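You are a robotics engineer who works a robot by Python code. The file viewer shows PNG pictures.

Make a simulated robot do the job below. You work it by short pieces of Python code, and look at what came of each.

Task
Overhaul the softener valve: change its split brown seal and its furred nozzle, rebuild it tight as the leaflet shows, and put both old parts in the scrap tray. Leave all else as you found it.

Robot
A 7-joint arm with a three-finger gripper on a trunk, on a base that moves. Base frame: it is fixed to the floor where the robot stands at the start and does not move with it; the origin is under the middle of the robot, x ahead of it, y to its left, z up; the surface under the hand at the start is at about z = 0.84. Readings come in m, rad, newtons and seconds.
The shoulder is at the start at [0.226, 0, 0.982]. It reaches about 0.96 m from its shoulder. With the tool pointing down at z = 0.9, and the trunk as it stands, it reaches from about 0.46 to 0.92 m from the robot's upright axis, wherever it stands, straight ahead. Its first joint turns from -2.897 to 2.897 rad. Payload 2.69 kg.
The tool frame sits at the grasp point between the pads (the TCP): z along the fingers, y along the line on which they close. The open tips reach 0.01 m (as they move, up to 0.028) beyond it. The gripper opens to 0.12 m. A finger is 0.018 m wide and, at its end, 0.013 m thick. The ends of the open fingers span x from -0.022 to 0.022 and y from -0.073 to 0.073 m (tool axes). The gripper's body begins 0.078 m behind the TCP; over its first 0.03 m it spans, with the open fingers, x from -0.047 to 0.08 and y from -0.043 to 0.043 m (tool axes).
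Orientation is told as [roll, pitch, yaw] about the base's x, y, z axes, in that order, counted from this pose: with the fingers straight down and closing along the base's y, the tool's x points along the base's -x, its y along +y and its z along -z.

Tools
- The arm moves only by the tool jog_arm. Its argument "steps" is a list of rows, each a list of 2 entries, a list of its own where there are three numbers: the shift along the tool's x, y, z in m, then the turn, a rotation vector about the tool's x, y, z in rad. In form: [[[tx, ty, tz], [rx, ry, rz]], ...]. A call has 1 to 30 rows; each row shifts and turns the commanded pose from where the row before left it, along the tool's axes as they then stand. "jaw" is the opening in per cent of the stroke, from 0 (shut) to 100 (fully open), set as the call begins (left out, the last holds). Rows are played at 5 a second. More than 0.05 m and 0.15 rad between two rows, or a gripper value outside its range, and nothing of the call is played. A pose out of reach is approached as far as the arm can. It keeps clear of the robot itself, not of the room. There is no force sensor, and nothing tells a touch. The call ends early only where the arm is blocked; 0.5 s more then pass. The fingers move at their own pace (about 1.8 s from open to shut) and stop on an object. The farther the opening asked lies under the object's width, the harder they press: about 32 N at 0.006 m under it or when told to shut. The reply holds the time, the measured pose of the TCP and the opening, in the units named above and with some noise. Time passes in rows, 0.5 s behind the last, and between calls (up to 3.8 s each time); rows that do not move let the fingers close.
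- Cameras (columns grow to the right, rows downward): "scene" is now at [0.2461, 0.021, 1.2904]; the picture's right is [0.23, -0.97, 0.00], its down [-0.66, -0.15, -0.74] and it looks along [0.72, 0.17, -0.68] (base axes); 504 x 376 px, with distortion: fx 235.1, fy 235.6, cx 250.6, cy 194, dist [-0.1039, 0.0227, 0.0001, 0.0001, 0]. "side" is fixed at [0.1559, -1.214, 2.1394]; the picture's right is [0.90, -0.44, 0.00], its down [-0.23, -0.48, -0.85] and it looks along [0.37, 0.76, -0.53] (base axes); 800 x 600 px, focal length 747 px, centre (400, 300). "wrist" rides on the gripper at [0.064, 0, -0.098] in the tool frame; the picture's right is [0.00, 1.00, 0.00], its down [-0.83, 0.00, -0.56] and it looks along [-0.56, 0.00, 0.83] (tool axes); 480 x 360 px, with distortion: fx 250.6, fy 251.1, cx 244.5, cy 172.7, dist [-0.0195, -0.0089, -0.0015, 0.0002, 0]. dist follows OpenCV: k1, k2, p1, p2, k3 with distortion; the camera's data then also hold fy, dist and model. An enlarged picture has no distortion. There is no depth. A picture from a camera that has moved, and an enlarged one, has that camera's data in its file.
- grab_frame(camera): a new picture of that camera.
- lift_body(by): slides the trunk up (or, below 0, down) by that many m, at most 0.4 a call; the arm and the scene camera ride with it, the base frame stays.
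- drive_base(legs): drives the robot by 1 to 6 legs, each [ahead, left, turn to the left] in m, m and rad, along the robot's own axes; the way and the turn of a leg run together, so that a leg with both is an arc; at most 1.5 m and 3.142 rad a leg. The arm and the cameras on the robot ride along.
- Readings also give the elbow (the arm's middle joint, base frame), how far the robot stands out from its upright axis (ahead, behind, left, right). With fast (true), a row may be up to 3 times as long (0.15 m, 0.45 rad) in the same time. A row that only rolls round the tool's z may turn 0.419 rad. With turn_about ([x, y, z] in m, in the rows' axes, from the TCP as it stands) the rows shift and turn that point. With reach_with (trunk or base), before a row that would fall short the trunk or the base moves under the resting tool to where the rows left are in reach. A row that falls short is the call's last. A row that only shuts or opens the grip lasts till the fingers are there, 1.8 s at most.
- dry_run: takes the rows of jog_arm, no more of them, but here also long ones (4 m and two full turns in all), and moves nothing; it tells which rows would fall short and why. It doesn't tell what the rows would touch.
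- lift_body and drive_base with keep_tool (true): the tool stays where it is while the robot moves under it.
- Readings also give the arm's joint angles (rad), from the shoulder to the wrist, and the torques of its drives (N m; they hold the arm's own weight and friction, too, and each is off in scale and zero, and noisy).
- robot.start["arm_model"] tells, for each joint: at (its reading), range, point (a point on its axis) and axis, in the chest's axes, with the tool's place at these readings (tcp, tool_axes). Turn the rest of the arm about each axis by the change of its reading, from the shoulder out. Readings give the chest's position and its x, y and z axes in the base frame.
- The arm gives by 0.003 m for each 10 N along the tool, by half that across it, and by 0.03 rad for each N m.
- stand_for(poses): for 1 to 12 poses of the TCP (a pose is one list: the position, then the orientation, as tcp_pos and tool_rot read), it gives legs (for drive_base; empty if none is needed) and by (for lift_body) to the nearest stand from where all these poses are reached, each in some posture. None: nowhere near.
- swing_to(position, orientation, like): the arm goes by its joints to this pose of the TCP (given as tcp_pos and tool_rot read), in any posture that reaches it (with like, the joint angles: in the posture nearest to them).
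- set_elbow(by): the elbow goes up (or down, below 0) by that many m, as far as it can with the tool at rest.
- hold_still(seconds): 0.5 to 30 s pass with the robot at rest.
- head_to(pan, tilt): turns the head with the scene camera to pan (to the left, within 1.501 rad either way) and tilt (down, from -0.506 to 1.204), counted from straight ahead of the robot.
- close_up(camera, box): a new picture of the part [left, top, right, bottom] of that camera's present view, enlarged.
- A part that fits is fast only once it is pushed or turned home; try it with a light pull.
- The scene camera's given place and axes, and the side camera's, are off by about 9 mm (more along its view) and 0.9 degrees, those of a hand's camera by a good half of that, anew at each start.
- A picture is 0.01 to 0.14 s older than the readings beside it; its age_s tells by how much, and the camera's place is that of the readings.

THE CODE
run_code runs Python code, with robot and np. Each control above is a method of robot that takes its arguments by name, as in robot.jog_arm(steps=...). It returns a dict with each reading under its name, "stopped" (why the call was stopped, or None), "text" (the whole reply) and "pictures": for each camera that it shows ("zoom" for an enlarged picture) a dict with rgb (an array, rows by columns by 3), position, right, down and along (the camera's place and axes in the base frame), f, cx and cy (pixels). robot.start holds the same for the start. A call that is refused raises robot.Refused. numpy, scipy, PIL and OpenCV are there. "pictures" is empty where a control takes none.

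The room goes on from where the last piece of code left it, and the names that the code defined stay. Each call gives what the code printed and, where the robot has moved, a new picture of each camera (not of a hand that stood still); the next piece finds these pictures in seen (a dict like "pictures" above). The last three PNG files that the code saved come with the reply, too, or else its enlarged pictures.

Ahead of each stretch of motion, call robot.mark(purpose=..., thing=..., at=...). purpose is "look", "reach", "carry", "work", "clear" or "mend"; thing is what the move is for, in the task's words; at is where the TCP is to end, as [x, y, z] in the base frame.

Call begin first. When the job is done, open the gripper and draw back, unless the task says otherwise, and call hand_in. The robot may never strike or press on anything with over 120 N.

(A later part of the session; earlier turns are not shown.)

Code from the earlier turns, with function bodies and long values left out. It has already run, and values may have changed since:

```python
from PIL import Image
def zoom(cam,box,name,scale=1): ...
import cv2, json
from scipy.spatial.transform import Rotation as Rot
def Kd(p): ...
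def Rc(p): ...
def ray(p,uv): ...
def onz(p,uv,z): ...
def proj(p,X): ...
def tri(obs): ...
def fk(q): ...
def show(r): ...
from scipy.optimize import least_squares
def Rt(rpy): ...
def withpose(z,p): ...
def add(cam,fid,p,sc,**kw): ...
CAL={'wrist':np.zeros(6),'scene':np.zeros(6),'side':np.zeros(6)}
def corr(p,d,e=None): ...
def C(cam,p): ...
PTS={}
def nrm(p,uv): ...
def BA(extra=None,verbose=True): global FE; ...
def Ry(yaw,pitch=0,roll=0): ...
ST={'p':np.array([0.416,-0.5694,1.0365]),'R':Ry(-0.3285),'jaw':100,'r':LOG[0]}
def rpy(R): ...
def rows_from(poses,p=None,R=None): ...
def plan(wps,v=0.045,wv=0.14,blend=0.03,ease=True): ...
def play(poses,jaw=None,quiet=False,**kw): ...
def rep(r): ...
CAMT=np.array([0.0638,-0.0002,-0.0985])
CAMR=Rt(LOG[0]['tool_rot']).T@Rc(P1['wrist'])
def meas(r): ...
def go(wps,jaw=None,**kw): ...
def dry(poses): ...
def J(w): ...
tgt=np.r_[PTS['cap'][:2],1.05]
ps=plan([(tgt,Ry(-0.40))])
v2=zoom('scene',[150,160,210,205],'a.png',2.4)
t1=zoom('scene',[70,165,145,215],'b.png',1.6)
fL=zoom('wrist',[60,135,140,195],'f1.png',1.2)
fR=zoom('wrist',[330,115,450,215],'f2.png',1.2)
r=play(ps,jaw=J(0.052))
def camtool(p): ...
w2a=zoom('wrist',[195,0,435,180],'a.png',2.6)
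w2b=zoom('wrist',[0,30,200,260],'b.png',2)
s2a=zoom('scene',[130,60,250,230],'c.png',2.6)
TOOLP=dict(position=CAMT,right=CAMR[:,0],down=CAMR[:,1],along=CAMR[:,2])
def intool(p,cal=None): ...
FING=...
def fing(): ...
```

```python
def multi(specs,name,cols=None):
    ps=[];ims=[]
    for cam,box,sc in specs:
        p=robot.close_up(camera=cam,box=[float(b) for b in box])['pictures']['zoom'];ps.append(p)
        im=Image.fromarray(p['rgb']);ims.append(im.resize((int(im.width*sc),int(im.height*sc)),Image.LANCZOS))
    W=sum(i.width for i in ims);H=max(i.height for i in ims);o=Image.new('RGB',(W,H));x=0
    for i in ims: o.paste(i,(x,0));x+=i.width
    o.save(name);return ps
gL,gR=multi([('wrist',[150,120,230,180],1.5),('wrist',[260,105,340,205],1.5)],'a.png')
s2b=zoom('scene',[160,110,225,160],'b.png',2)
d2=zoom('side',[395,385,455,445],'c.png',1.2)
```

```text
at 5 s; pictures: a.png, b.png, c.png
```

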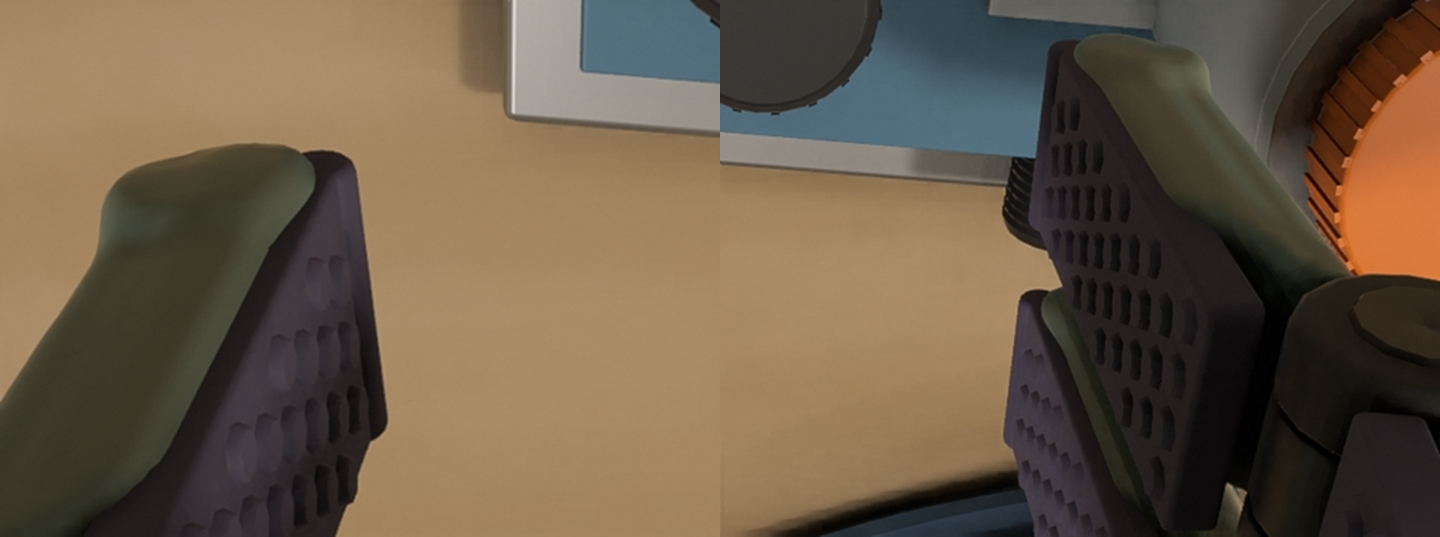

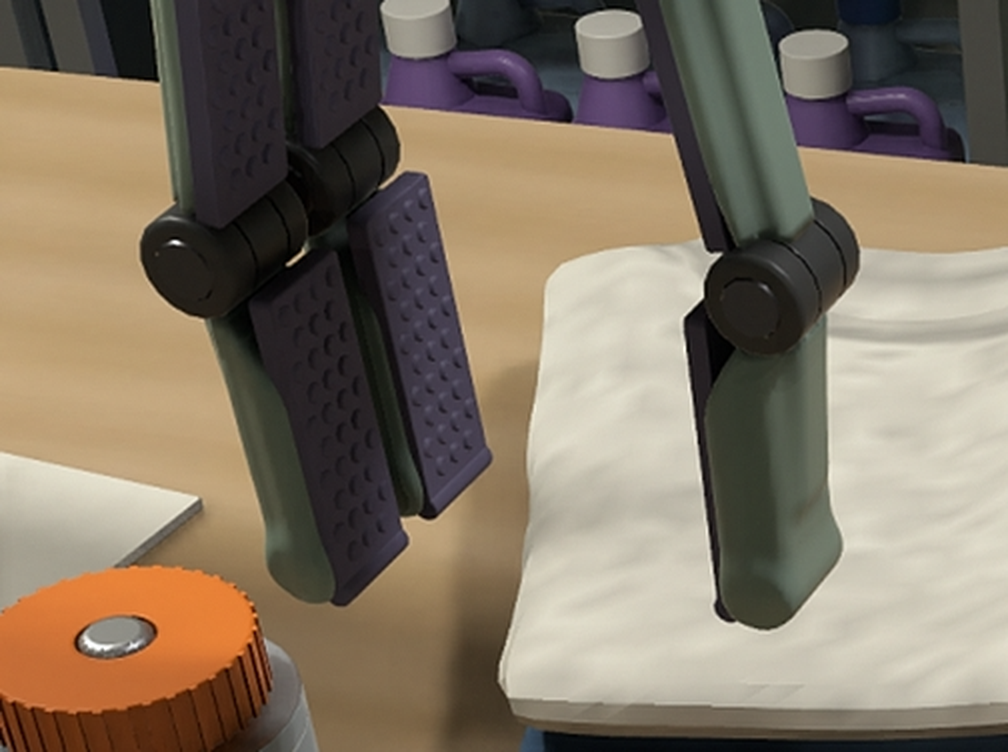

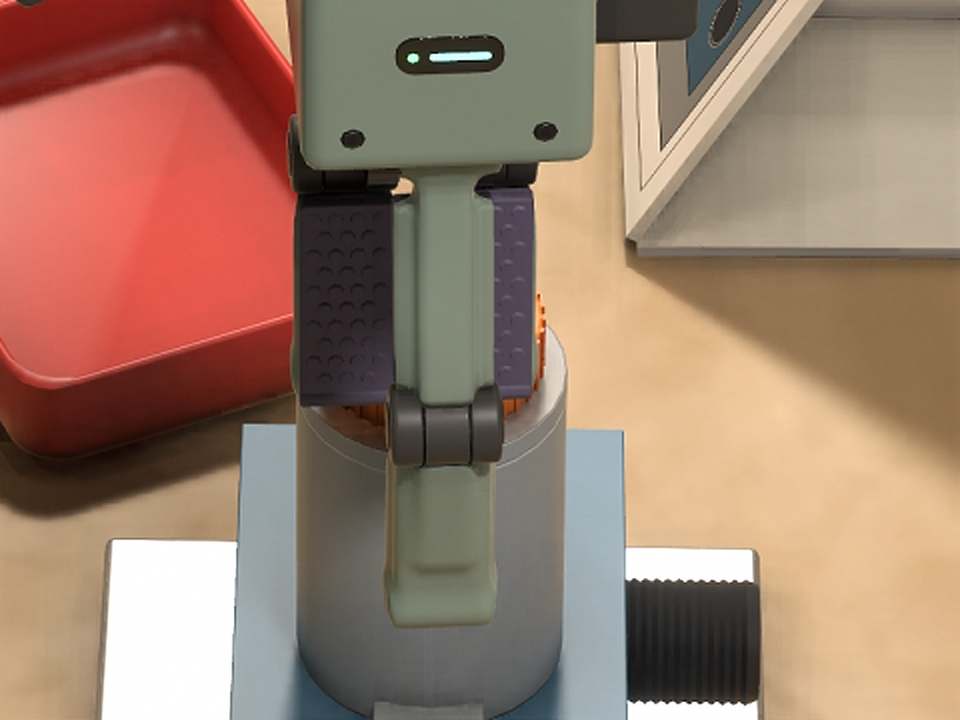

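```python
def corners(w,z,e=0.0004):
    y=w/2
    return [(0.009-e,-y,z),(-0.009+e,-y,z),(0.022-e,y,z),(0.004+e,y,z),(-0.004-e,y,z),(-0.022+e,y,z)]
F1=[(fL,(335,140)),(fL,(414,365)),(fR,(249,57)),(fR,(200,210)),(fR,(179,270)),(fR,(138,390))];F1=[(p,(np.array(u)+.5)/1.2-.5) for p,u in F1]
F2=[(gL,(352,162)),(gL,(387,428)),(gR,(330,48)),(gR,(310,222)),(gR,(302,298)),(gR,(284,440))];F2=[(p,(np.array(u)+.5)/1.5-.5) for p,u in F2]
def fres(cal,z1,z2,dl):
    out=[]
    for F,w_,z in((F1,0.1199,z1),(F2,0.0515,z2)):
        for (p,uv),X in zip(F,corners(w_+2*dl,z)):
            out+=list((proj(intool(p,cal),np.array(X))[0]-uv)/p['f']*0.13/0.0003)
    return out
so=least_squares(lambda x:np.r_[fres(x[:6],0.009,x[6],x[7]),(x[3:6]-CAL['wrist'][3:])/0.004,x[7]/0.002],np.r_[CAL['wrist'],0.026,0],x_scale=0.001)
print(so.x*1000,np.round(so.fun,1));print(np.sqrt(np.diag(np.linalg.inv(so.jac.T@so.jac)))*1000)
print('cam in tool',intool(fL,so.x[:6])['position'])
# scene + wrist triangulation of the pair's corners
Rm=Ry(-0.404,-0.001,-0.004);pm=np.array([0.743,-0.091,1.0485])
for k,uv in zip((2,3,4,5,0),[(345,600),(408,540),(434,514),(492,458),(718,612)]):
    X,e=tri([(C('wrist',F2[k][0]),F2[k][1]),(corr(s2b,CAL['scene'],FE['s2']),np.array(uv)/2)]);print(Rm.T@(X-pm)*1000,e)
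```

```text
[ 1.4129 -5.057   8.0768  6.9528  3.4615  3.6261 25.8106  0.0717] [ 0.4  0.7 -0.6 -1.1 -0.   0.5  0.1 -1.5 -0.3  1.3  0.8 -0.3  0.3  0.7 -0.  -0.6  0.1 -0.2 -0.1 -0.3 -0.5  0.7 -0.  -0.  -0.   0.1  0.2  0. ]
[0.5285 0.4623 0.4686 3.8143 3.6604 1.6141 0.3731 0.2104]
cam in tool [ 0.0635  0.0012 -0.089 ]
[19.8115 28.7724 19.5372] [0.0006, 0.0006]
[ 2.139  28.6118 19.5335] [0.0003, 0.0003]
[-6.4553 28.8825 19.8422] [0.0005, 0.0005]
[-24.2172  28.6701  19.7888] [0.0004, 0.0004]
[  6.6973 -24.129   19.5438] [0.0003, 0.0003]
at 5 s; pictures: none, as the robot has not moved
```

```python
CW=so.x[:6].copy()
CAMPOS=intool(fL,CW)['position']
def extra(X,cal):
    o=[]
    o+=list(np.array(fres(cal[0],0.009,0.0258,0))*0.7)
    o+=[(X['blkNR'][2]-X['blkNL'][2])/0.0002,(X['blkNR'][2]-X['blkFR'][2])/0.0002,(X['h1'][2]-X['h2'][2])/0.0002]
    ps_=[X[n][2] for n in('p1','p2','p3','q1','q2','q3','q4')];o+=list((np.array(ps_)-np.mean(ps_))/0.0005)
    return o
BA(extra,verbose=2)
def circ(p,c,r,n=60):
    a=np.linspace(0,2*np.pi,n);return proj(p,np.c_[c[0]+r*np.cos(a),c[1]+r*np.sin(a),np.full(n,c[2])])
def overlay(p,circs,name,sc=2,pts=[]):
    im=cv2.resize(p['rgb'],None,fx=sc,fy=sc,interpolation=cv2.INTER_CUBIC)
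    for c,r_ in circs:
        for u in (circ(p,c,r_,48)+.5)*sc-.5: cv2.circle(im,(int(round(u[0]*16)),int(round(u[1]*16))),16,(0,255,0),-1,cv2.LINE_AA,4)
    for X in pts:
        u=(proj(p,np.array(X))[0]+.5)*sc-.5;cv2.drawMarker(im,(int(round(u[0])),int(round(u[1]))),(255,0,255),cv2.MARKER_CROSS,12,1)
    if name: Image.fromarray(im).save(name)
    return im
pw=corr(w2a,CAL['wrist'],FE['w2']);cp=PTS['cap'];rd=PTS['rod'];zb=PTS['blkNR'][2]
overlay(pw,[(cp,0.0135),(np.r_[cp[:2],zb],0.015),(rd-[0,0,0.002],0.02),(np.r_[rd[:2],zb],0.025),(PTS['scA'],0.004)],'a.png',2.6);
```

```text
wrist [ 1.5077 -4.855   8.2112  8.4961  2.8016  3.0765] +- [0.4 0.4 0.3 3.1 2.4 1.8]
scene [13.0072 12.9779 -3.8075  6.9522  6.0122 -0.7807] +- [1.5 1.9 1.1 3.5 2.6 2.2]
side [-7.0806  3.3309 -4.8512  4.7892 -1.6381  6.7149] +- [5.  4.3 3.6 2.4 2.7 3.1]
rms px 0.31533518344351963 []
big [ 0.7294 -0.3395  0.8553] [1.  0.9 1.1]
blkFR [ 0.7662 -0.1321  0.8988] [0.9 0.8 0.9]
blkNL [0.7829 0.0674 0.8988] [1.1 1.1 0.9]
blkNR [ 0.6965 -0.0947  0.8988] [0.9 0.8 0.9]
cap [ 0.7426 -0.0917  0.9447] [0.9 0.7 0.9]
h1 [ 0.4476 -0.5677  0.8569] [0.8 0.9 1.1]
h2 [ 0.4643 -0.5206  0.8569] [0.8 0.8 1.1]
matFL [ 0.9374 -0.3188  0.8477] [1.4 1.1 1.5]
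med [ 0.6667 -0.5186  0.8548] [1.4 1.  1.5]
noz [ 0.6768 -0.6316  0.8688] [2.  1.5 1.9]
p1 [ 0.4895 -0.4502  0.8539] [0.8 0.8 1. ]
p2 [ 0.5143 -0.3793  0.8541] [0.8 0.8 1. ]
p3 [ 0.5396 -0.3092  0.8539] [1.  0.9 1. ]
pltFR [ 0.7852 -0.1585  0.8495] [1.1 0.8 1.1]
pltNL [0.766  0.098  0.8493] [1.3 1.3 1.4]
q1 [ 0.5599 -0.4753  0.854 ] [0.9 0.8 1. ]
q2 [ 0.5844 -0.4044  0.854 ] [1.  0.8 1. ]
q3 [ 0.61   -0.3341  0.854 ] [1.  0.8 1. ]
q4 [ 0.6353 -0.2636  0.854 ] [0.9 0.9 1. ]
rod [ 0.7876 -0.0077  0.9844] [1.1 0.9 1.1]
s1 [ 0.5134 -0.5914  0.8555] [1.  1.  1.4]
s2 [ 0.5303 -0.5444  0.8547] [1.  0.9 1.3]
s3 [ 0.5741 -0.6129  0.8553] [1.2 1.2 1.5]
scA [ 0.766  -0.0479  0.909 ] [1.1 0.8 1.1]
scr [ 0.5945 -0.5564  0.8551] [1.4 1.  1.6]
sm [ 0.6932 -0.4433  0.8544] [2.1 1.4 2.1]
tabAFR [ 0.7714 -0.0612  0.9042] [1.1 0.8 1.2]
tabANR [ 0.7524 -0.0515  0.9044] [1.  0.8 1.1]
tip [ 0.7454 -0.5909  0.856 ] [2.  1.4 1.8]
at 5 s; pictures: a.png
```

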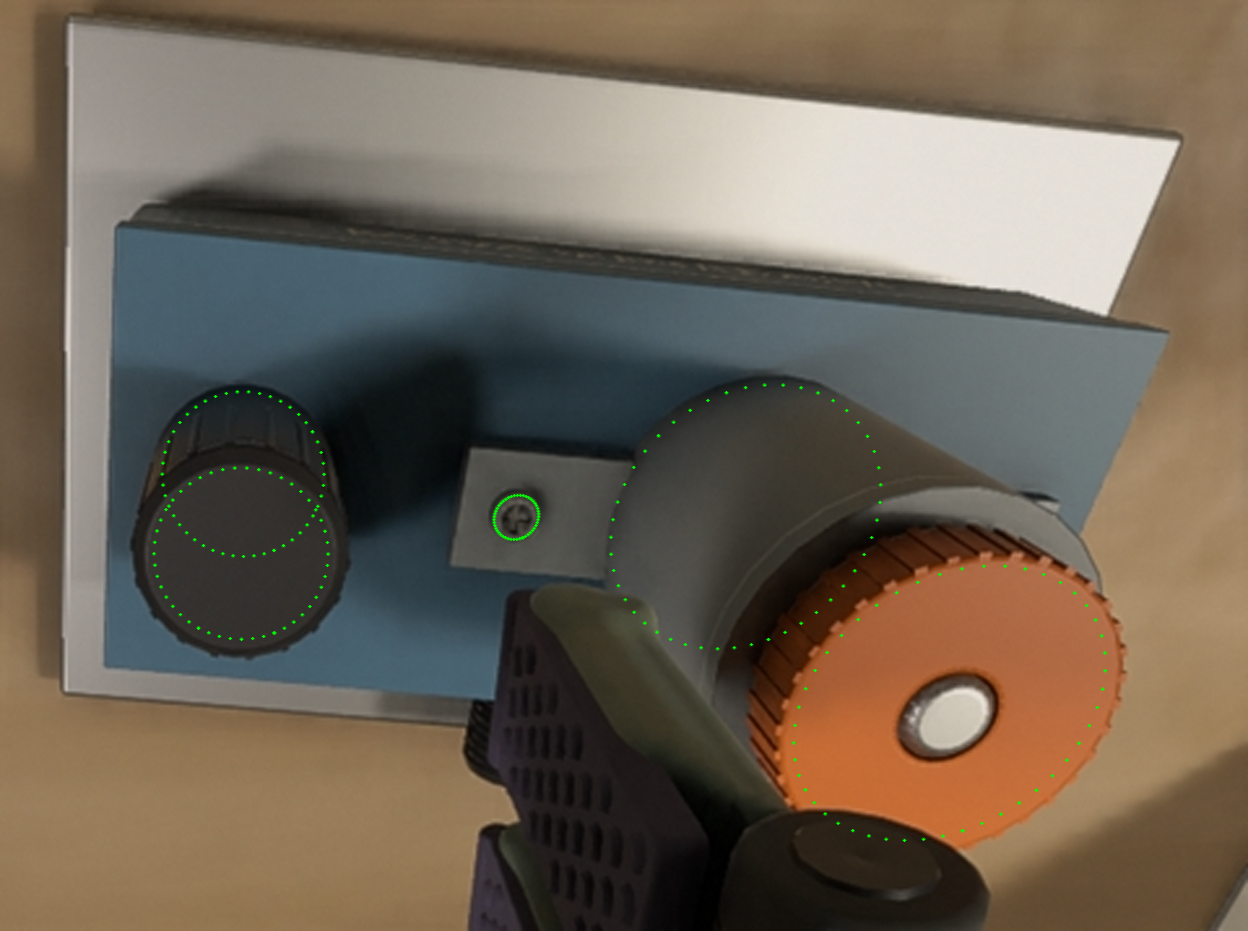

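```python
def wp():
    return robot.grab_frame(camera='wrist')['pictures']['wrist']
def meas(r):
    a,R=camtool(wp());return a,R
def rep(r):
    pm,Rm=meas(r);r['cam']=(pm,Rm)
    print('t %.1f'%r['time_s'],'cmd',ST['p'],'rpy',np.round(rpy(ST['R']),3),'w',r['gripper_width'],'| tcp-cmd',np.round((np.array(r['tcp_pos'])-ST['p'])*1000,1),np.round(Rot.from_matrix(Rt(r['tool_rot'])@ST['R'].T).as_rotvec()*1000),'cam-cmd',np.round((pm-ST['p'])*1000,1),np.round(Rot.from_matrix(Rm@ST['R'].T).as_rotvec()*1000))
    print('   q',np.array(r['joint angles']),'tau',np.array(r['joint torques']))
CAPXY=PTS['cap'][:2].copy()
tgt=np.r_[CAPXY+[0.0005,0.001],0.946]
robot.mark(purpose='reach',thing='injector cap',at=tgt.tolist())
r=go([(tgt,Ry(-0.40))],v=0.03)
w3=zoom('wrist',[130,60,370,240],'a.png',2.2)
```

```text
t 6.8 cmd [ 0.7431 -0.0907  0.946 ] rpy [ 0.   0.  -0.4] w 0.0515 | tcp-cmd [ 2.3 -0.5 -0.7] [-1. -1. -3.] cam-cmd [ 1.6 -0.4 -0.8] [-1. -2. -4.]
   q [-1.415  1.847  1.278  1.775  1.236  1.789  2.78 ] tau [-0.19 16.78 -8.41 -2.91 -0.25 -0.06 -0.01]
at 7 s; pictures: scene, wrist, side, a.png
```

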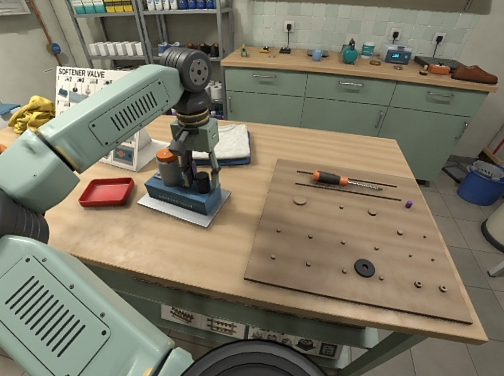

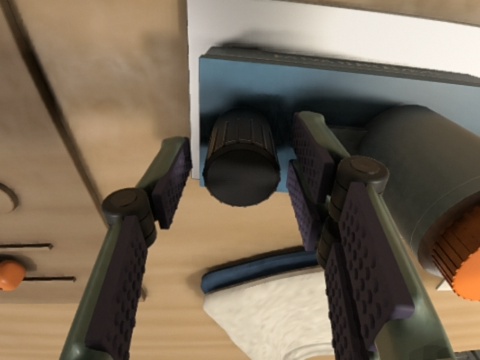

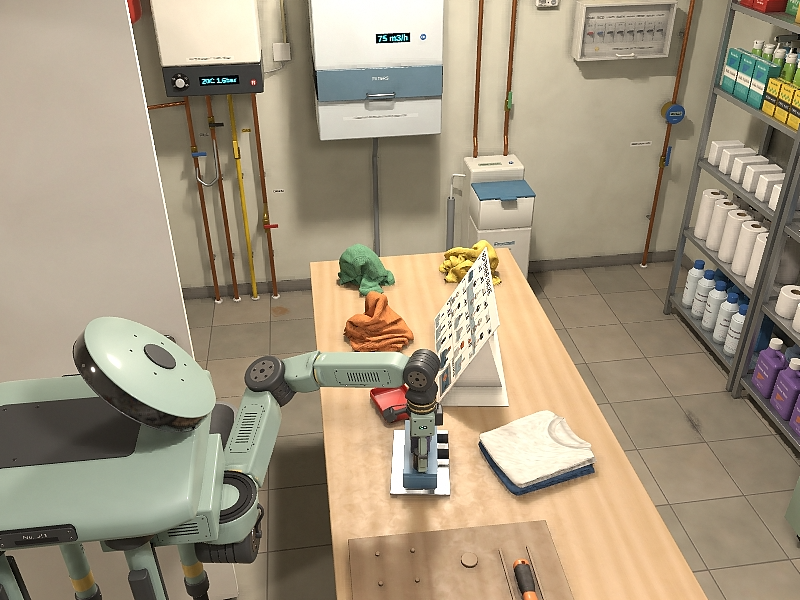

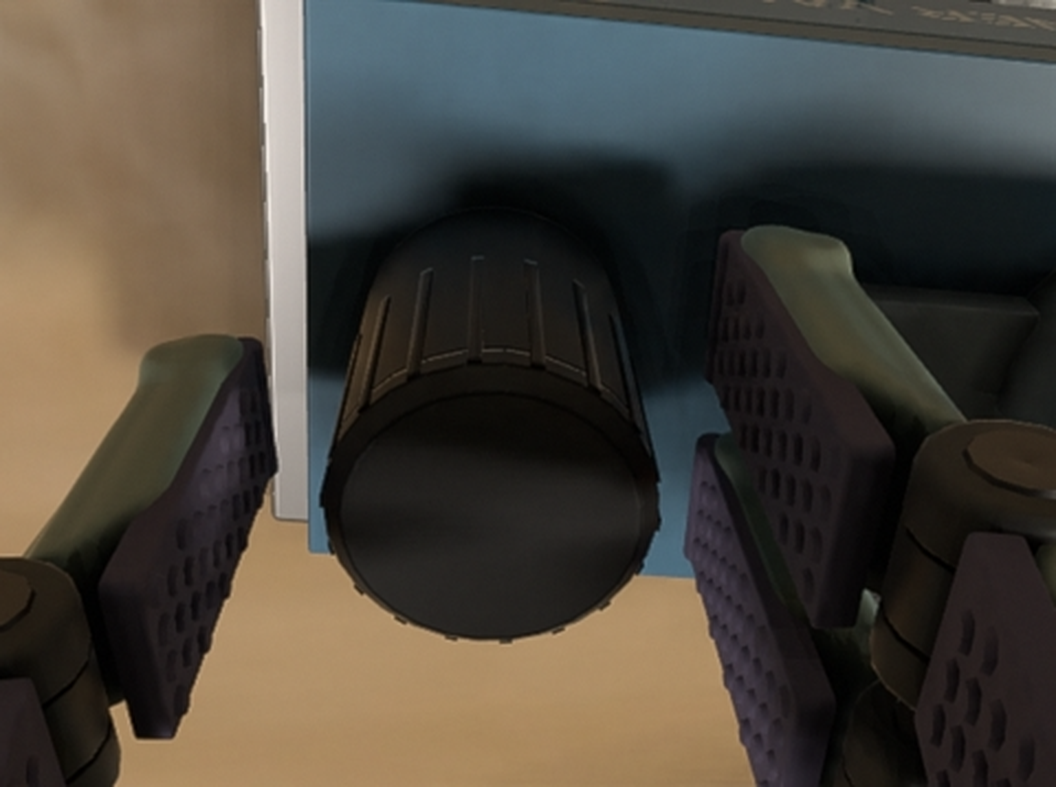

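```python
from scipy.ndimage import map_coordinates,gaussian_filter
def edges_on(p,c,r,search=6,n=120,arc=None,pol=0,sig=1.0):
    img=gaussian_filter(np.sqrt(p['rgb'].astype(float)+4),(sig,sig,0))
    a=np.linspace(0,2*np.pi,n,endpoint=False) if arc is None else np.concatenate([np.radians(np.linspace(x,y,max(4,int(n*(y-x)/360)))) for x,y in arc])
    def P_(rr): return proj(p,np.c_[c[0]+rr*np.cos(a),c[1]+rr*np.sin(a),np.full(len(a),c[2])])
    u=P_(r);t=proj(p,np.c_[c[0]+r*np.cos(a+.01),c[1]+r*np.sin(a+.01),np.full(len(a),c[2])])-u
    nn=np.c_[t[:,1],-t[:,0]];nn/=np.linalg.norm(nn,axis=1)[:,None];nn*=np.sign(((P_(r*1.05)-u)*nn).sum(1))[:,None]
    s_=np.arange(-search,search+.01,0.25);Q=u[:,None]+nn[:,None]*s_[None,:,None]
    V=np.stack([map_coordinates(img[...,k],[Q[...,1],Q[...,0]],order=1,mode='nearest') for k in range(3)],-1)
    G=np.gradient(V,axis=1);G=np.linalg.norm(G,axis=2) if pol==0 else pol*G.sum(2)
    k=G.argmax(1);ok=(k>0)&(k<len(s_)-1)&(u[:,0]>2)&(u[:,1]>2)&(u[:,0]<img.shape[1]-3)&(u[:,1]<img.shape[0]-3)
    return Q[np.arange(len(a)),k][ok]
def rays(p,U):
    K,d=Kd(p);x=cv2.undistortPoints(np.array(U,float)[:,None],K,d)[:,0]
    return np.c_[x,np.ones(len(x))]@Rc(p).T
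def fitpts(p,U,c,r,fix):
    V=rays(p,U);o=p['position']
    def f(x):
        z=c[2] if fix in('z','zr') else x[2];rr=r if fix in('r','zr') else x[2]
        X=o+V*((z-o[2])/V[:,2])[:,None];return (np.hypot(X[:,0]-x[0],X[:,1]-x[1])-rr)*1000
    x0=[c[0],c[1]]+([] if fix=='zr' else [r if fix=='z' else c[2]])
    s_=least_squares(f,x0,loss='cauchy',f_scale=0.1,x_scale=0.001);x=s_.x
    return np.array([x[0],x[1],x[2] if fix=='r' else c[2]]),(x[2] if fix=='z' else r),np.median(np.abs(s_.fun))
def fitcirc(p,c,r,fix='r',search=(8,4,2),**kw):
    c=np.array(c,float)
    for s_ in search:
        U=edges_on(p,c,r,s_,**kw);c,r,e=fitpts(p,U,c,r,fix)
    return c,r,round(e,3)
def U_(sc,*pts): return (np.array(pts,float)+.5)/sc-.5
c,rc,e=fitcirc(pw,PTS['cap'],0.0147,'z',search=(3,2));print(c,rc,e)
pt=intool(w3)
c,_,e=fitpts(pt,U_(2.2,(342,510),(641,512),(492,392),(493,637)),[0,0,0],rc,'r');print(c*1000,e)
c,_,e=fitcirc(pt,c,rc,'r',search=(2,2));print(c*1000,e)
```

```text
[ 0.7435 -0.0921  0.9447] 0.015130988390051486 0.099
[-0.0657  0.7018  2.1949] 0.04164569104986738
[1.0503 0.6179 0.3304] 0.095
at 7 s; pictures: none, as the robot has not moved
```

```python
def tshift(dx=0,dy=0,dz=0): return ST['p']+ST['R']@np.array([dx,dy,dz])
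def grip(w,n=1,quiet=False):
    return play([(ST['p'].copy(),ST['R'].copy())]*n,jaw=J(w),quiet=quiet)
def spin(ang,dz=0,step=0.4,jaw=None,quiet=False):
    n=int(np.ceil(abs(ang)/step));p=ST['p'].copy();R=ST['R'].copy()
    return play([(p+[0,0,dz*(i+1)/n],R@Rot.from_rotvec([0,0,-ang*(i+1)/n]).as_matrix()) for i in range(n)],jaw=jaw,quiet=quiet)
robot.mark(purpose='work',thing='injector cap (unscrew)',at=ST['p'].tolist())
p=tshift(0.001,0.0005)
r=play([(p,ST['R'])]*4,jaw=J(0.024))
r=spin(1.0,dz=0.0003,step=0.2)
w4=zoom('wrist',[110,30,390,240],'a.png',2)
```

```text
t 8.1 cmd [ 0.7423 -0.0898  0.946 ] rpy [ 0.   0.  -0.4] w 0.0326 | tcp-cmd [ 2.  -1.2 -1.4] [-4. -0. -6.] cam-cmd [ 1.5 -1.5 -1.8] [-4.  1. -5.]
   q [-1.419  1.843  1.276  1.777  1.232  1.789  2.782] tau [-1.35 16.74 -8.56 -3.43  0.17  0.24 -0.01]
t 9.5 cmd [ 0.7423 -0.0898  0.9463] rpy [0.  0.  0.6] w 0.0326 | tcp-cmd [ 2.4 -0.7 -1.3] [-5. -2. -2.] cam-cmd [ 1.5 -2.2 -1.7] [-3. -3. -5.]
   q [-1.454  1.965  1.363  1.777  1.14   1.674  1.827] tau [-0.72 17.49 -8.13 -3.66 -0.66  0.92  0.  ]
at 9 s; pictures: scene, wrist, side, a.png
```

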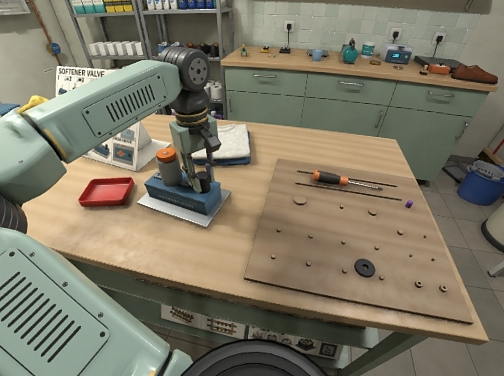

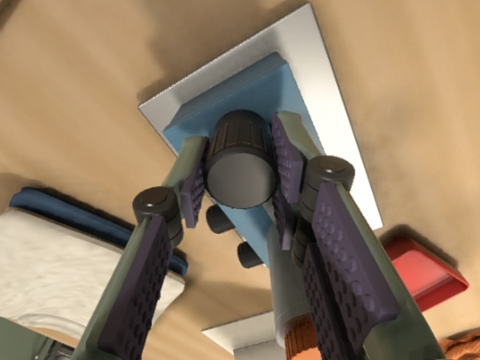

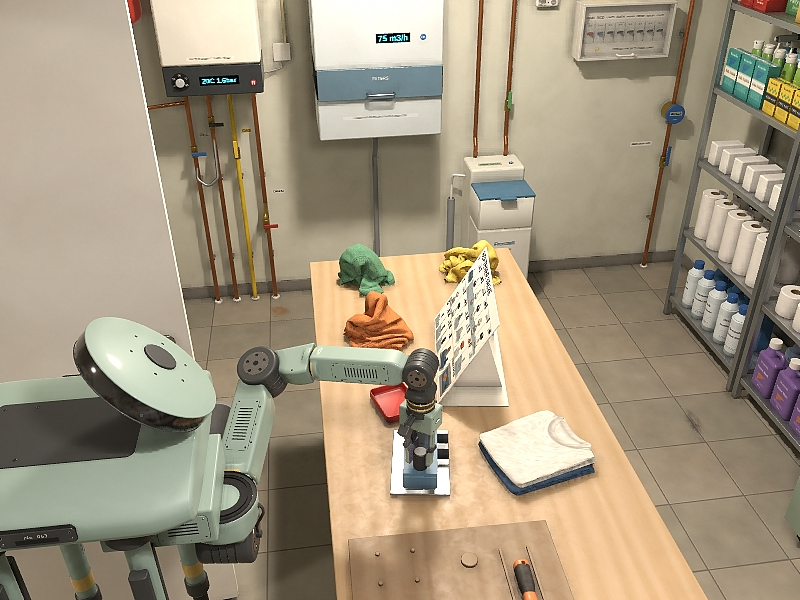

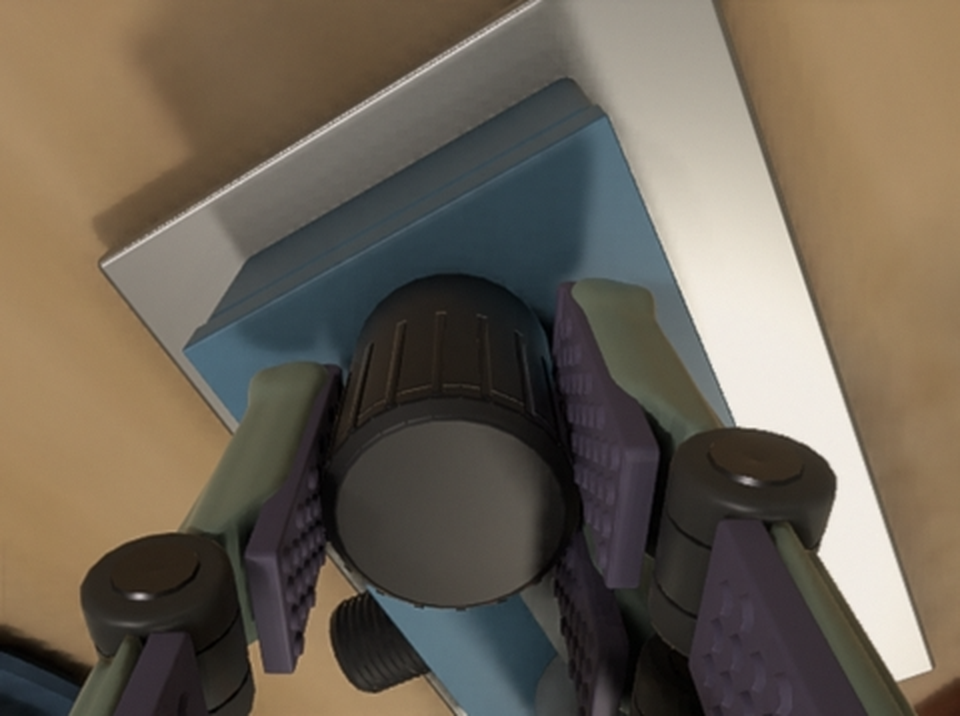

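```python
add('wrist','w4',w4,2,blkNR=(607,117),blkFR=(185,350),pltFR=(100,264),pltNL=(934,668))
r=spin(2.3,dz=0.0035)
w5=zoom('wrist',[60,0,420,270],'a.png',2)
d5=zoom('side',[395,430,450,485],'b.png',1)
```

```text
t 11.1 cmd [ 0.7423 -0.0898  0.9498] rpy [0.  0.  2.9] w 0.0324 | tcp-cmd [ 0.7  0.7 -4. ] [ 7. -4.  3.] cam-cmd [ 1.4  0.9 -3.5] [ 8. -1.  1.]
   q [-1.449  1.946  1.344  1.78   1.161  1.702 -0.492] tau [  1.46  19.5  -12.33  -5.17  -0.86  -0.58   0.04]
at 11 s; pictures: scene, wrist, side, a.png, b.png
```

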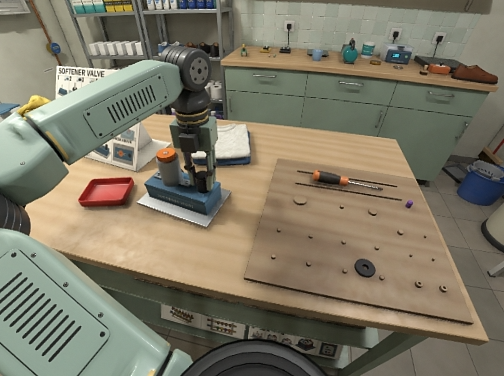

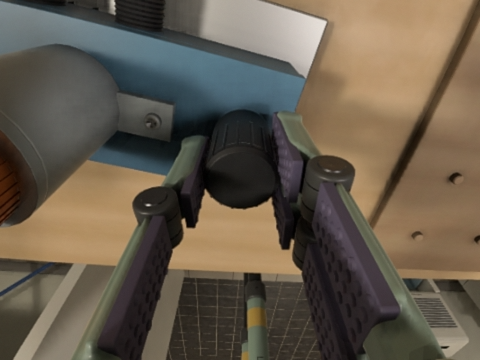

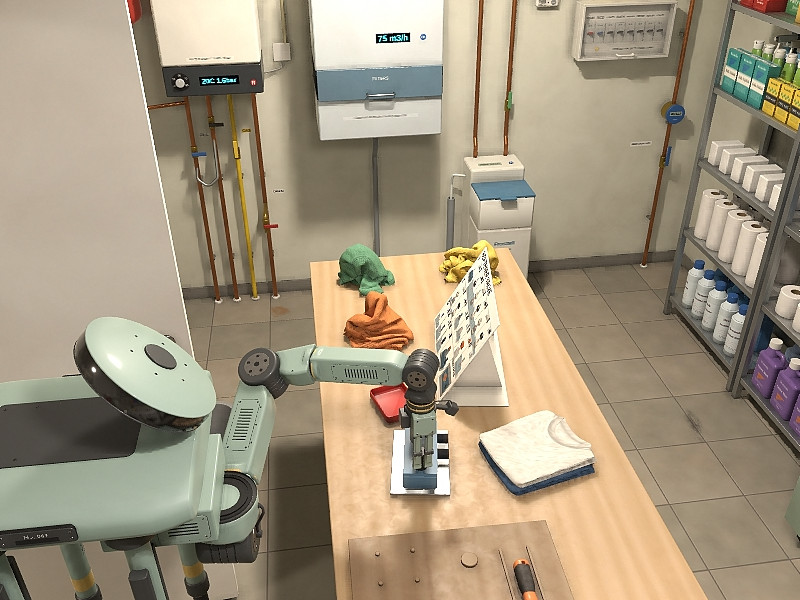

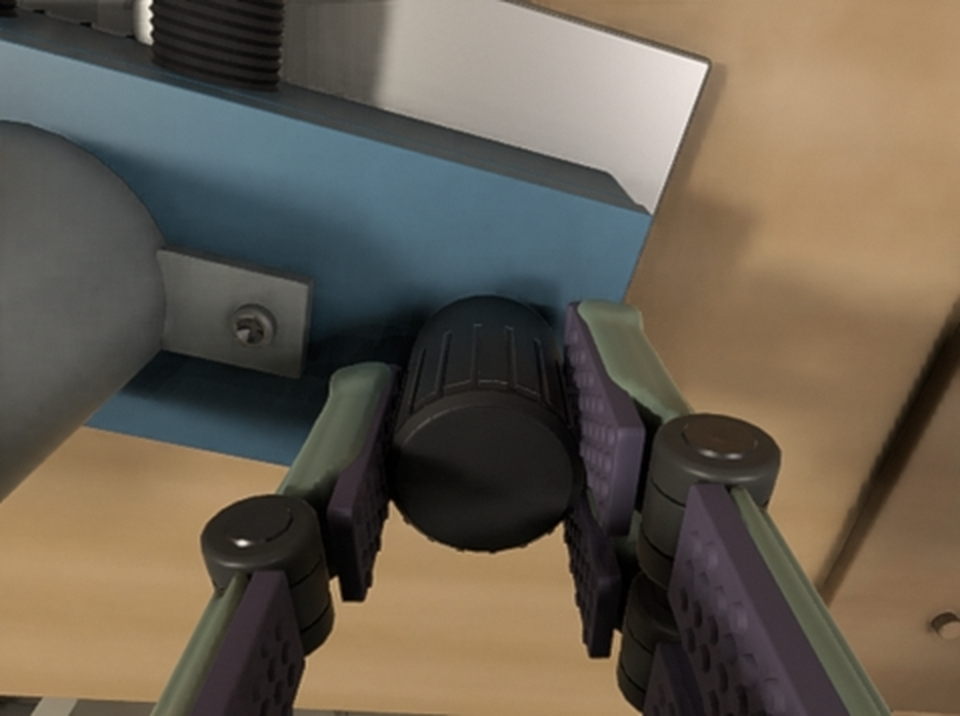

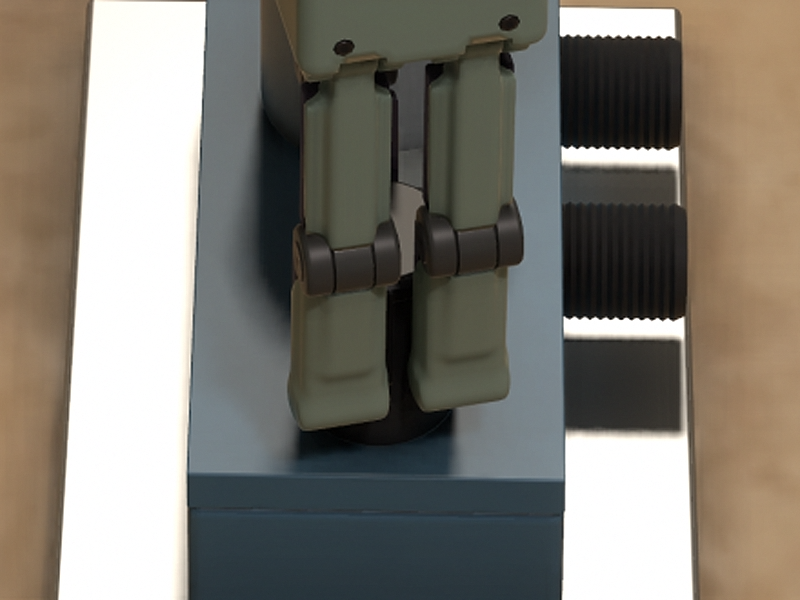

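```python
add('wrist','w5',w5,2,blkFR=(651,214),pltFR=(708,63),scA=(247,329),tabAFR=(308,282),tabANR=(299,378))
r=spin(2.35,dz=0.001)
w6=zoom('wrist',[60,0,420,270],'a.png',2)
d6=zoom('side',[395,430,450,485],'b.png',1)
```

```text
t 12.7 cmd [ 0.7423 -0.0898  0.9508] rpy [ 0.     0.    -1.033] w 0.0324 | tcp-cmd [-0.2 -0.8 -4.4] [-3.  7.  1.] cam-cmd [ 0.1 -2.  -4.1] [-4.  7. -2.]
   q [-1.452  1.983  1.375  1.772  1.121  1.67  -2.819] tau [ -1.95  19.3  -12.09  -6.42   0.6   -0.12  -0.06]
at 13 s; pictures: scene, wrist, side, a.png, b.png
```

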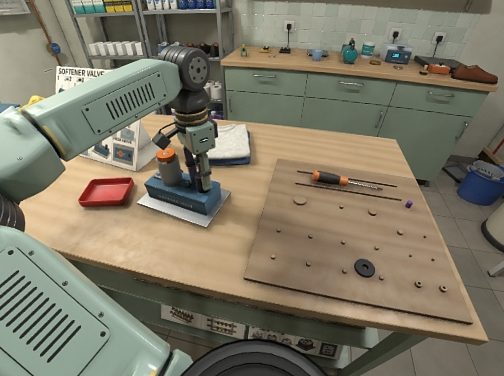

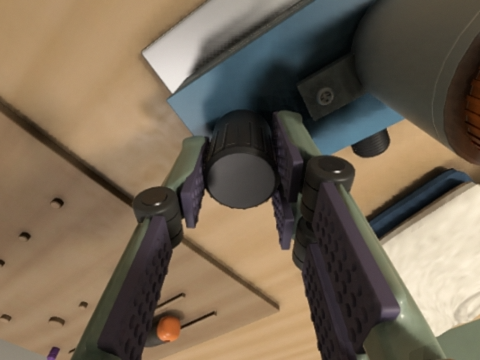

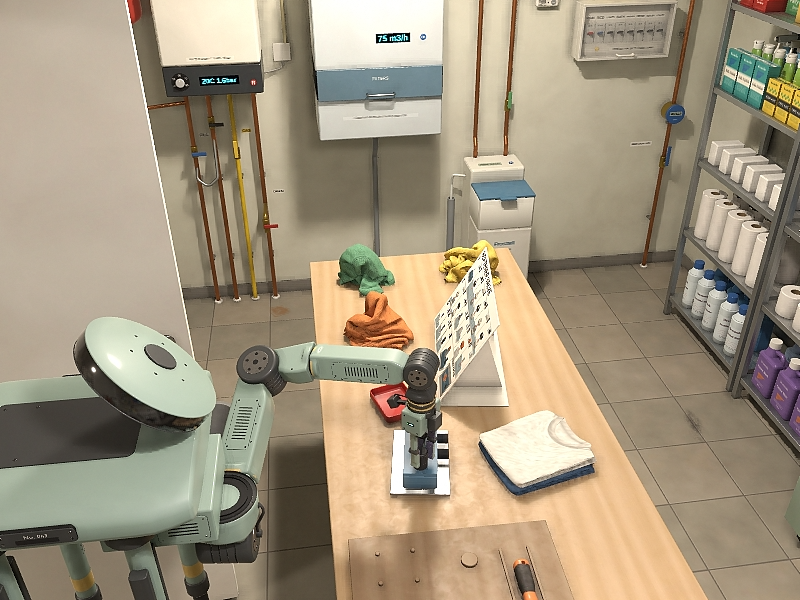

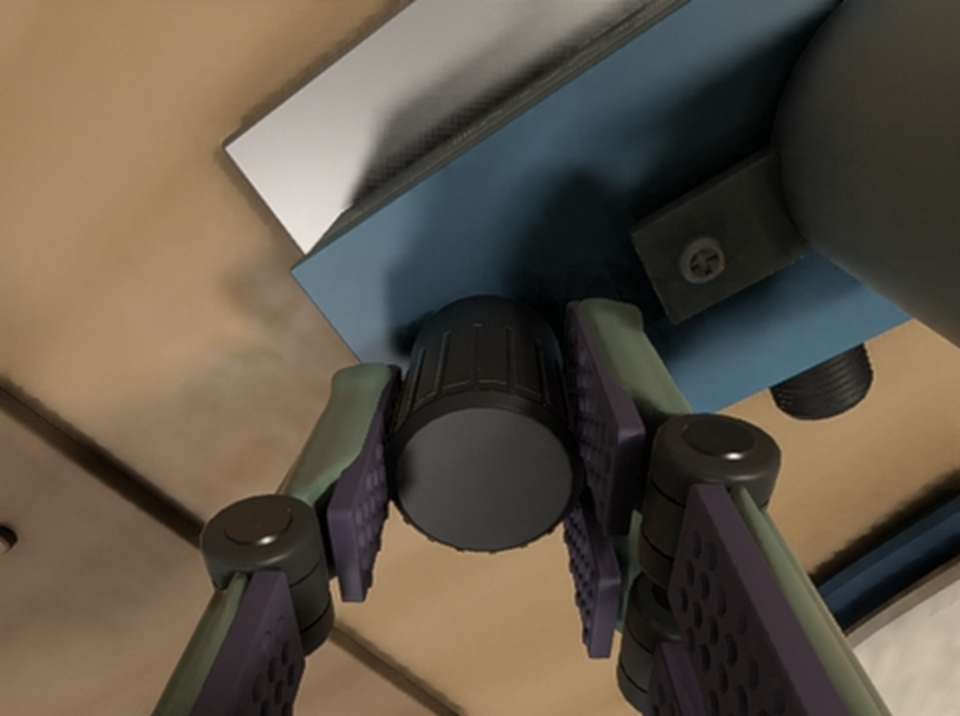

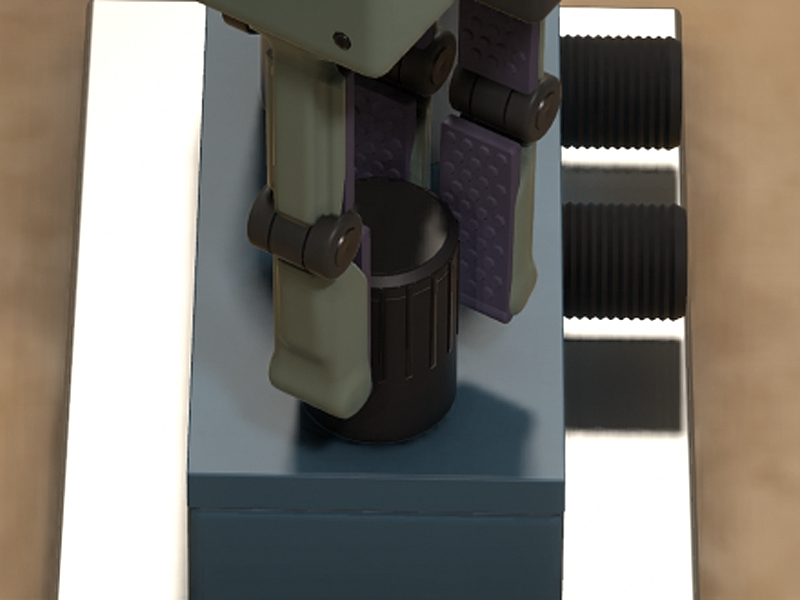

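```python
add('wrist','w6',w6,2,blkNR=(291,271),scA=(704,263),tabANR=(632,236),tabAFR=(675,323))
def rewind(ang,wopen,dz=0,n0=2,quiet=True):
    n=int(np.ceil(abs(ang)/0.41));p=ST['p']+[0,0,dz];R=ST['R'].copy()
    return play([(p,R)]*n0+[(p,R@Rot.from_rotvec([0,0,-ang*(i+1)/n]).as_matrix()) for i in range(n)],jaw=J(wopen),quiet=quiet)
r=rewind(-5.6,0.044,dz=-0.003,quiet=False)
r=grip(0.024,1)
r=spin(2.0,dz=0.0045)
d7=zoom('side',[395,430,450,485],'b.png',1)
```

```text
t 16.4 cmd [ 0.7423 -0.0898  0.9478] rpy [ 0.    0.   -0.35] w 0.0444 | tcp-cmd [0.1 0.6 0.4] [-1. -3. -1.] cam-cmd [ 0.7 -0.2 -0.4] [-1. -1. -3.]
   q [-1.417  1.834  1.257  1.777  1.241  1.81   2.723] tau [ 0.14 17.7  -8.99 -3.35 -0.31  0.03  0.05]
t 17.5 cmd [ 0.7423 -0.0898  0.9478] rpy [ 0.    0.   -0.35] w 0.0325 | tcp-cmd [ 0.5 -0.7  0.2] [-3. -2. -3.] cam-cmd [-0.  -0.3  0.6] [-4. -3. -4.]
   q [-1.417  1.834  1.255  1.777  1.237  1.81   2.723] tau [-0.48 17.99 -8.26 -2.58 -0.05  0.03 -0.04]
t 19.1 cmd [ 0.7423 -0.0898  0.9523] rpy [0.   0.   1.65] w 0.0325 | tcp-cmd [ 1.1 -2.  -3.4] [ 0. -3.  1.] cam-cmd [ 3.4 -2.  -3. ] [-0. -4.  1.]
   q [-1.456  1.988  1.37   1.773  1.122  1.665  0.778] tau [ -2.06  18.48 -10.66  -5.67  -0.34   1.07   0.02]
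at 19 s; pictures: scene, wrist, side, b.png
```

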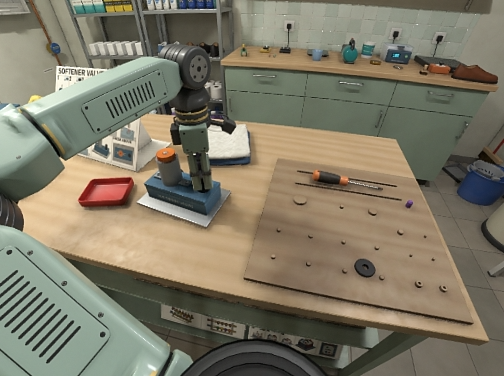

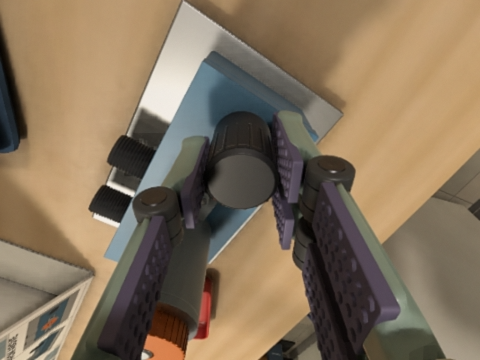

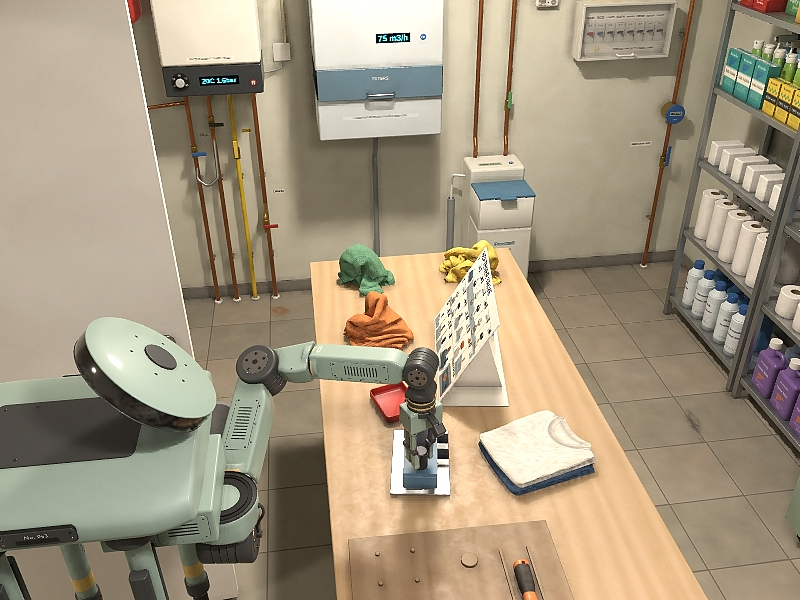

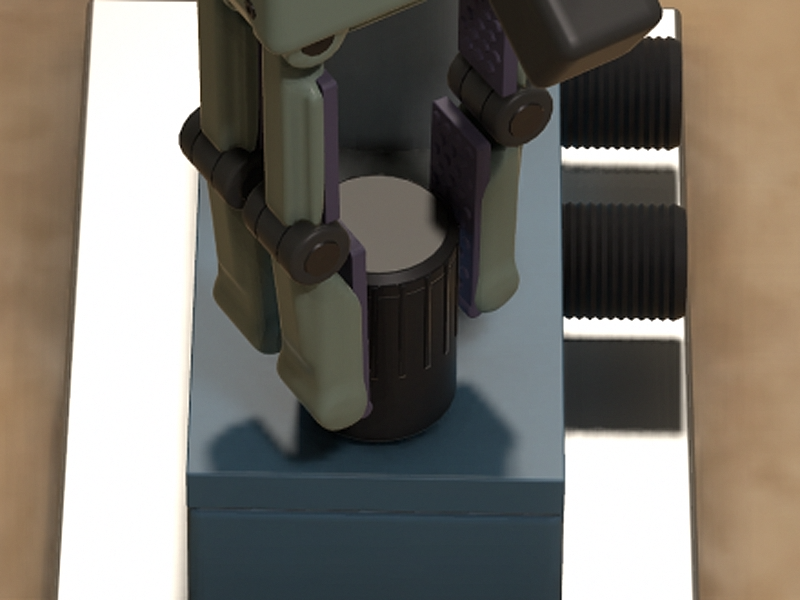

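```python
w7=robot.close_up(camera='wrist',box=[60,0,420,270])['pictures']['zoom']
def dzc(r): return (r['tcp_pos'][2]+r['cam'][0][2])/2-ST['p'][2]
r=spin(2.0,dz=0.001)
if dzc(r)<-0.002: r=spin(1.6,dz=0.0007)
d8=zoom('side',[395,430,450,485],'b.png',1)
```

```text
t 20.5 cmd [ 0.7423 -0.0898  0.9533] rpy [ 0.     0.    -2.633] w 0.0325 | tcp-cmd [ 0.2  0.4 -4.1] [3. 3. 5.] cam-cmd [ 2.3  0.9 -3.1] [4. 4. 4.]
   q [-1.449  1.969  1.356  1.768  1.138  1.693 -1.229] tau [  0.04  19.38 -12.55  -4.49  -0.9   -0.23  -0.05]
t 21.7 cmd [ 0.7423 -0.0898  0.954 ] rpy [ 0.     0.    -1.033] w 0.0325 | tcp-cmd [ 0.2  0.1 -4.8] [-4.  8.  0.] cam-cmd [ 1.  -0.2 -2.6] [-3.  6. -1.]
   q [-1.449  1.957  1.349  1.77   1.14   1.7   -2.829] tau [  0.37  20.24 -13.13  -6.05   0.02  -1.22  -0.01]
at 22 s; pictures: scene, wrist, side, b.png
```

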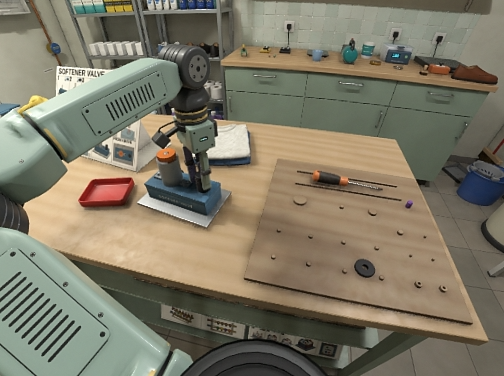

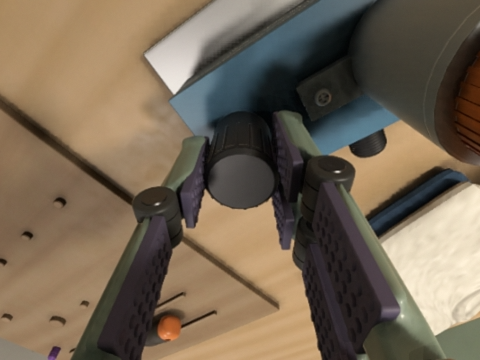

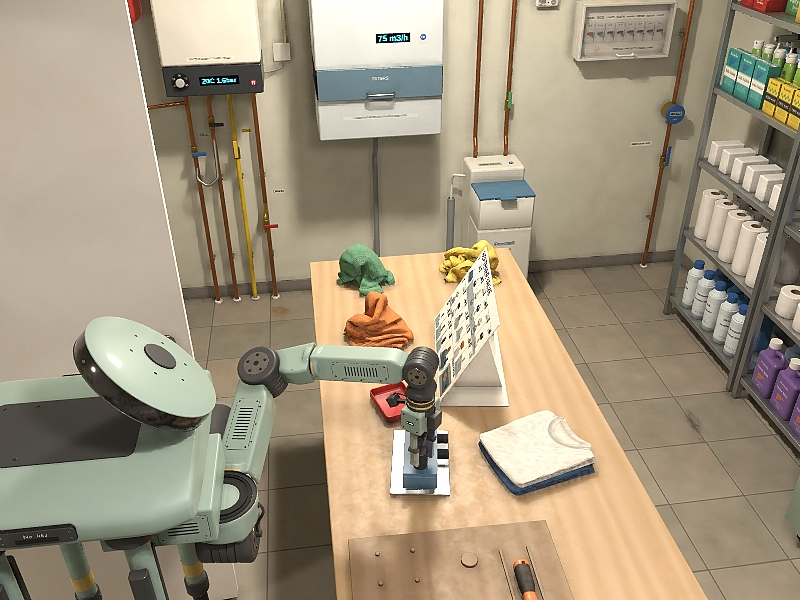

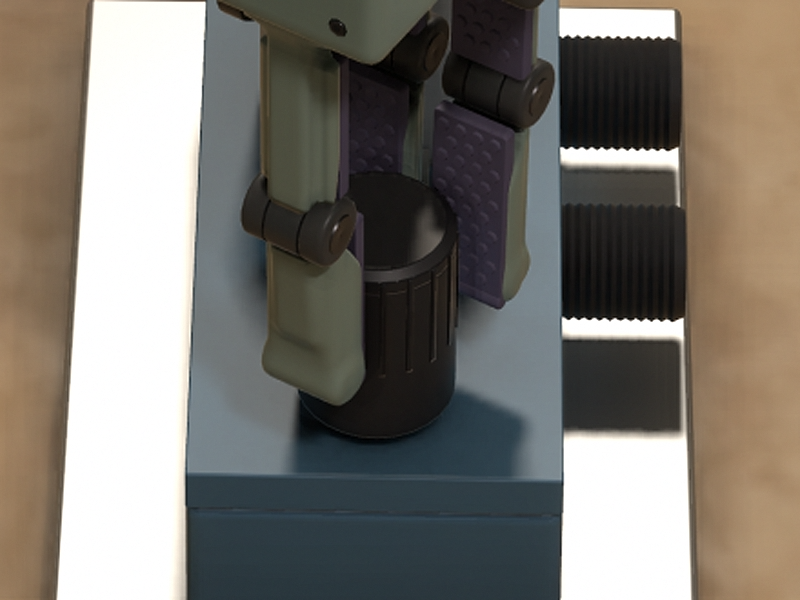

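```python
w8=robot.close_up(camera='wrist',box=[60,0,420,270])['pictures']['zoom']
ims=[]
for n,p in dict(w4=w4,w6=w6,w7=w7,w8=w8).items():
    pt=intool(p);c,_,e=fitcirc(pt,[0.0,0.0005,0.001],0.015,'r',search=(4,2,1.5));print(n,c*1000,e)
    im=overlay(pt,[(c,0.015)],None,3);u=((proj(pt,c)[0])*3).astype(int);ims.append(im[u[1]-190:u[1]+190,u[0]-190:u[0]+190])
Image.fromarray(np.hstack(ims)).save('a.png')
def shift(a,b,box):
    g=lambda p:np.float32(cv2.cvtColor(p['rgb'][box[1]:box[3],box[0]:box[2]],cv2.COLOR_RGB2GRAY))
    W=np.eye(2,3,dtype=np.float32);cv2.findTransformECC(g(a),g(b),W,cv2.MOTION_TRANSLATION,(3,100,1e-6));return W[:,2]
for d in (d6,d7,d8): print(shift(d5,d,(40,450,720,600)),shift(d5,d,(570,0,720,330)))
```

```text
w4 [-1.2058  0.4912  1.2986] 0.092
w6 [-0.5968  0.3875  0.5712] 0.115
w7 [-2.9661  0.4362  3.4369] 0.089
w8 [-1.8532  0.4304  1.7419] 0.107
[0.0405 0.4494] [ 0.004  -0.0043]
[-0.343   0.8776] [0.0796 0.1868]
[-1.4145  0.8184] [-0.4631  0.7751]
at 22 s; pictures: a.png
```

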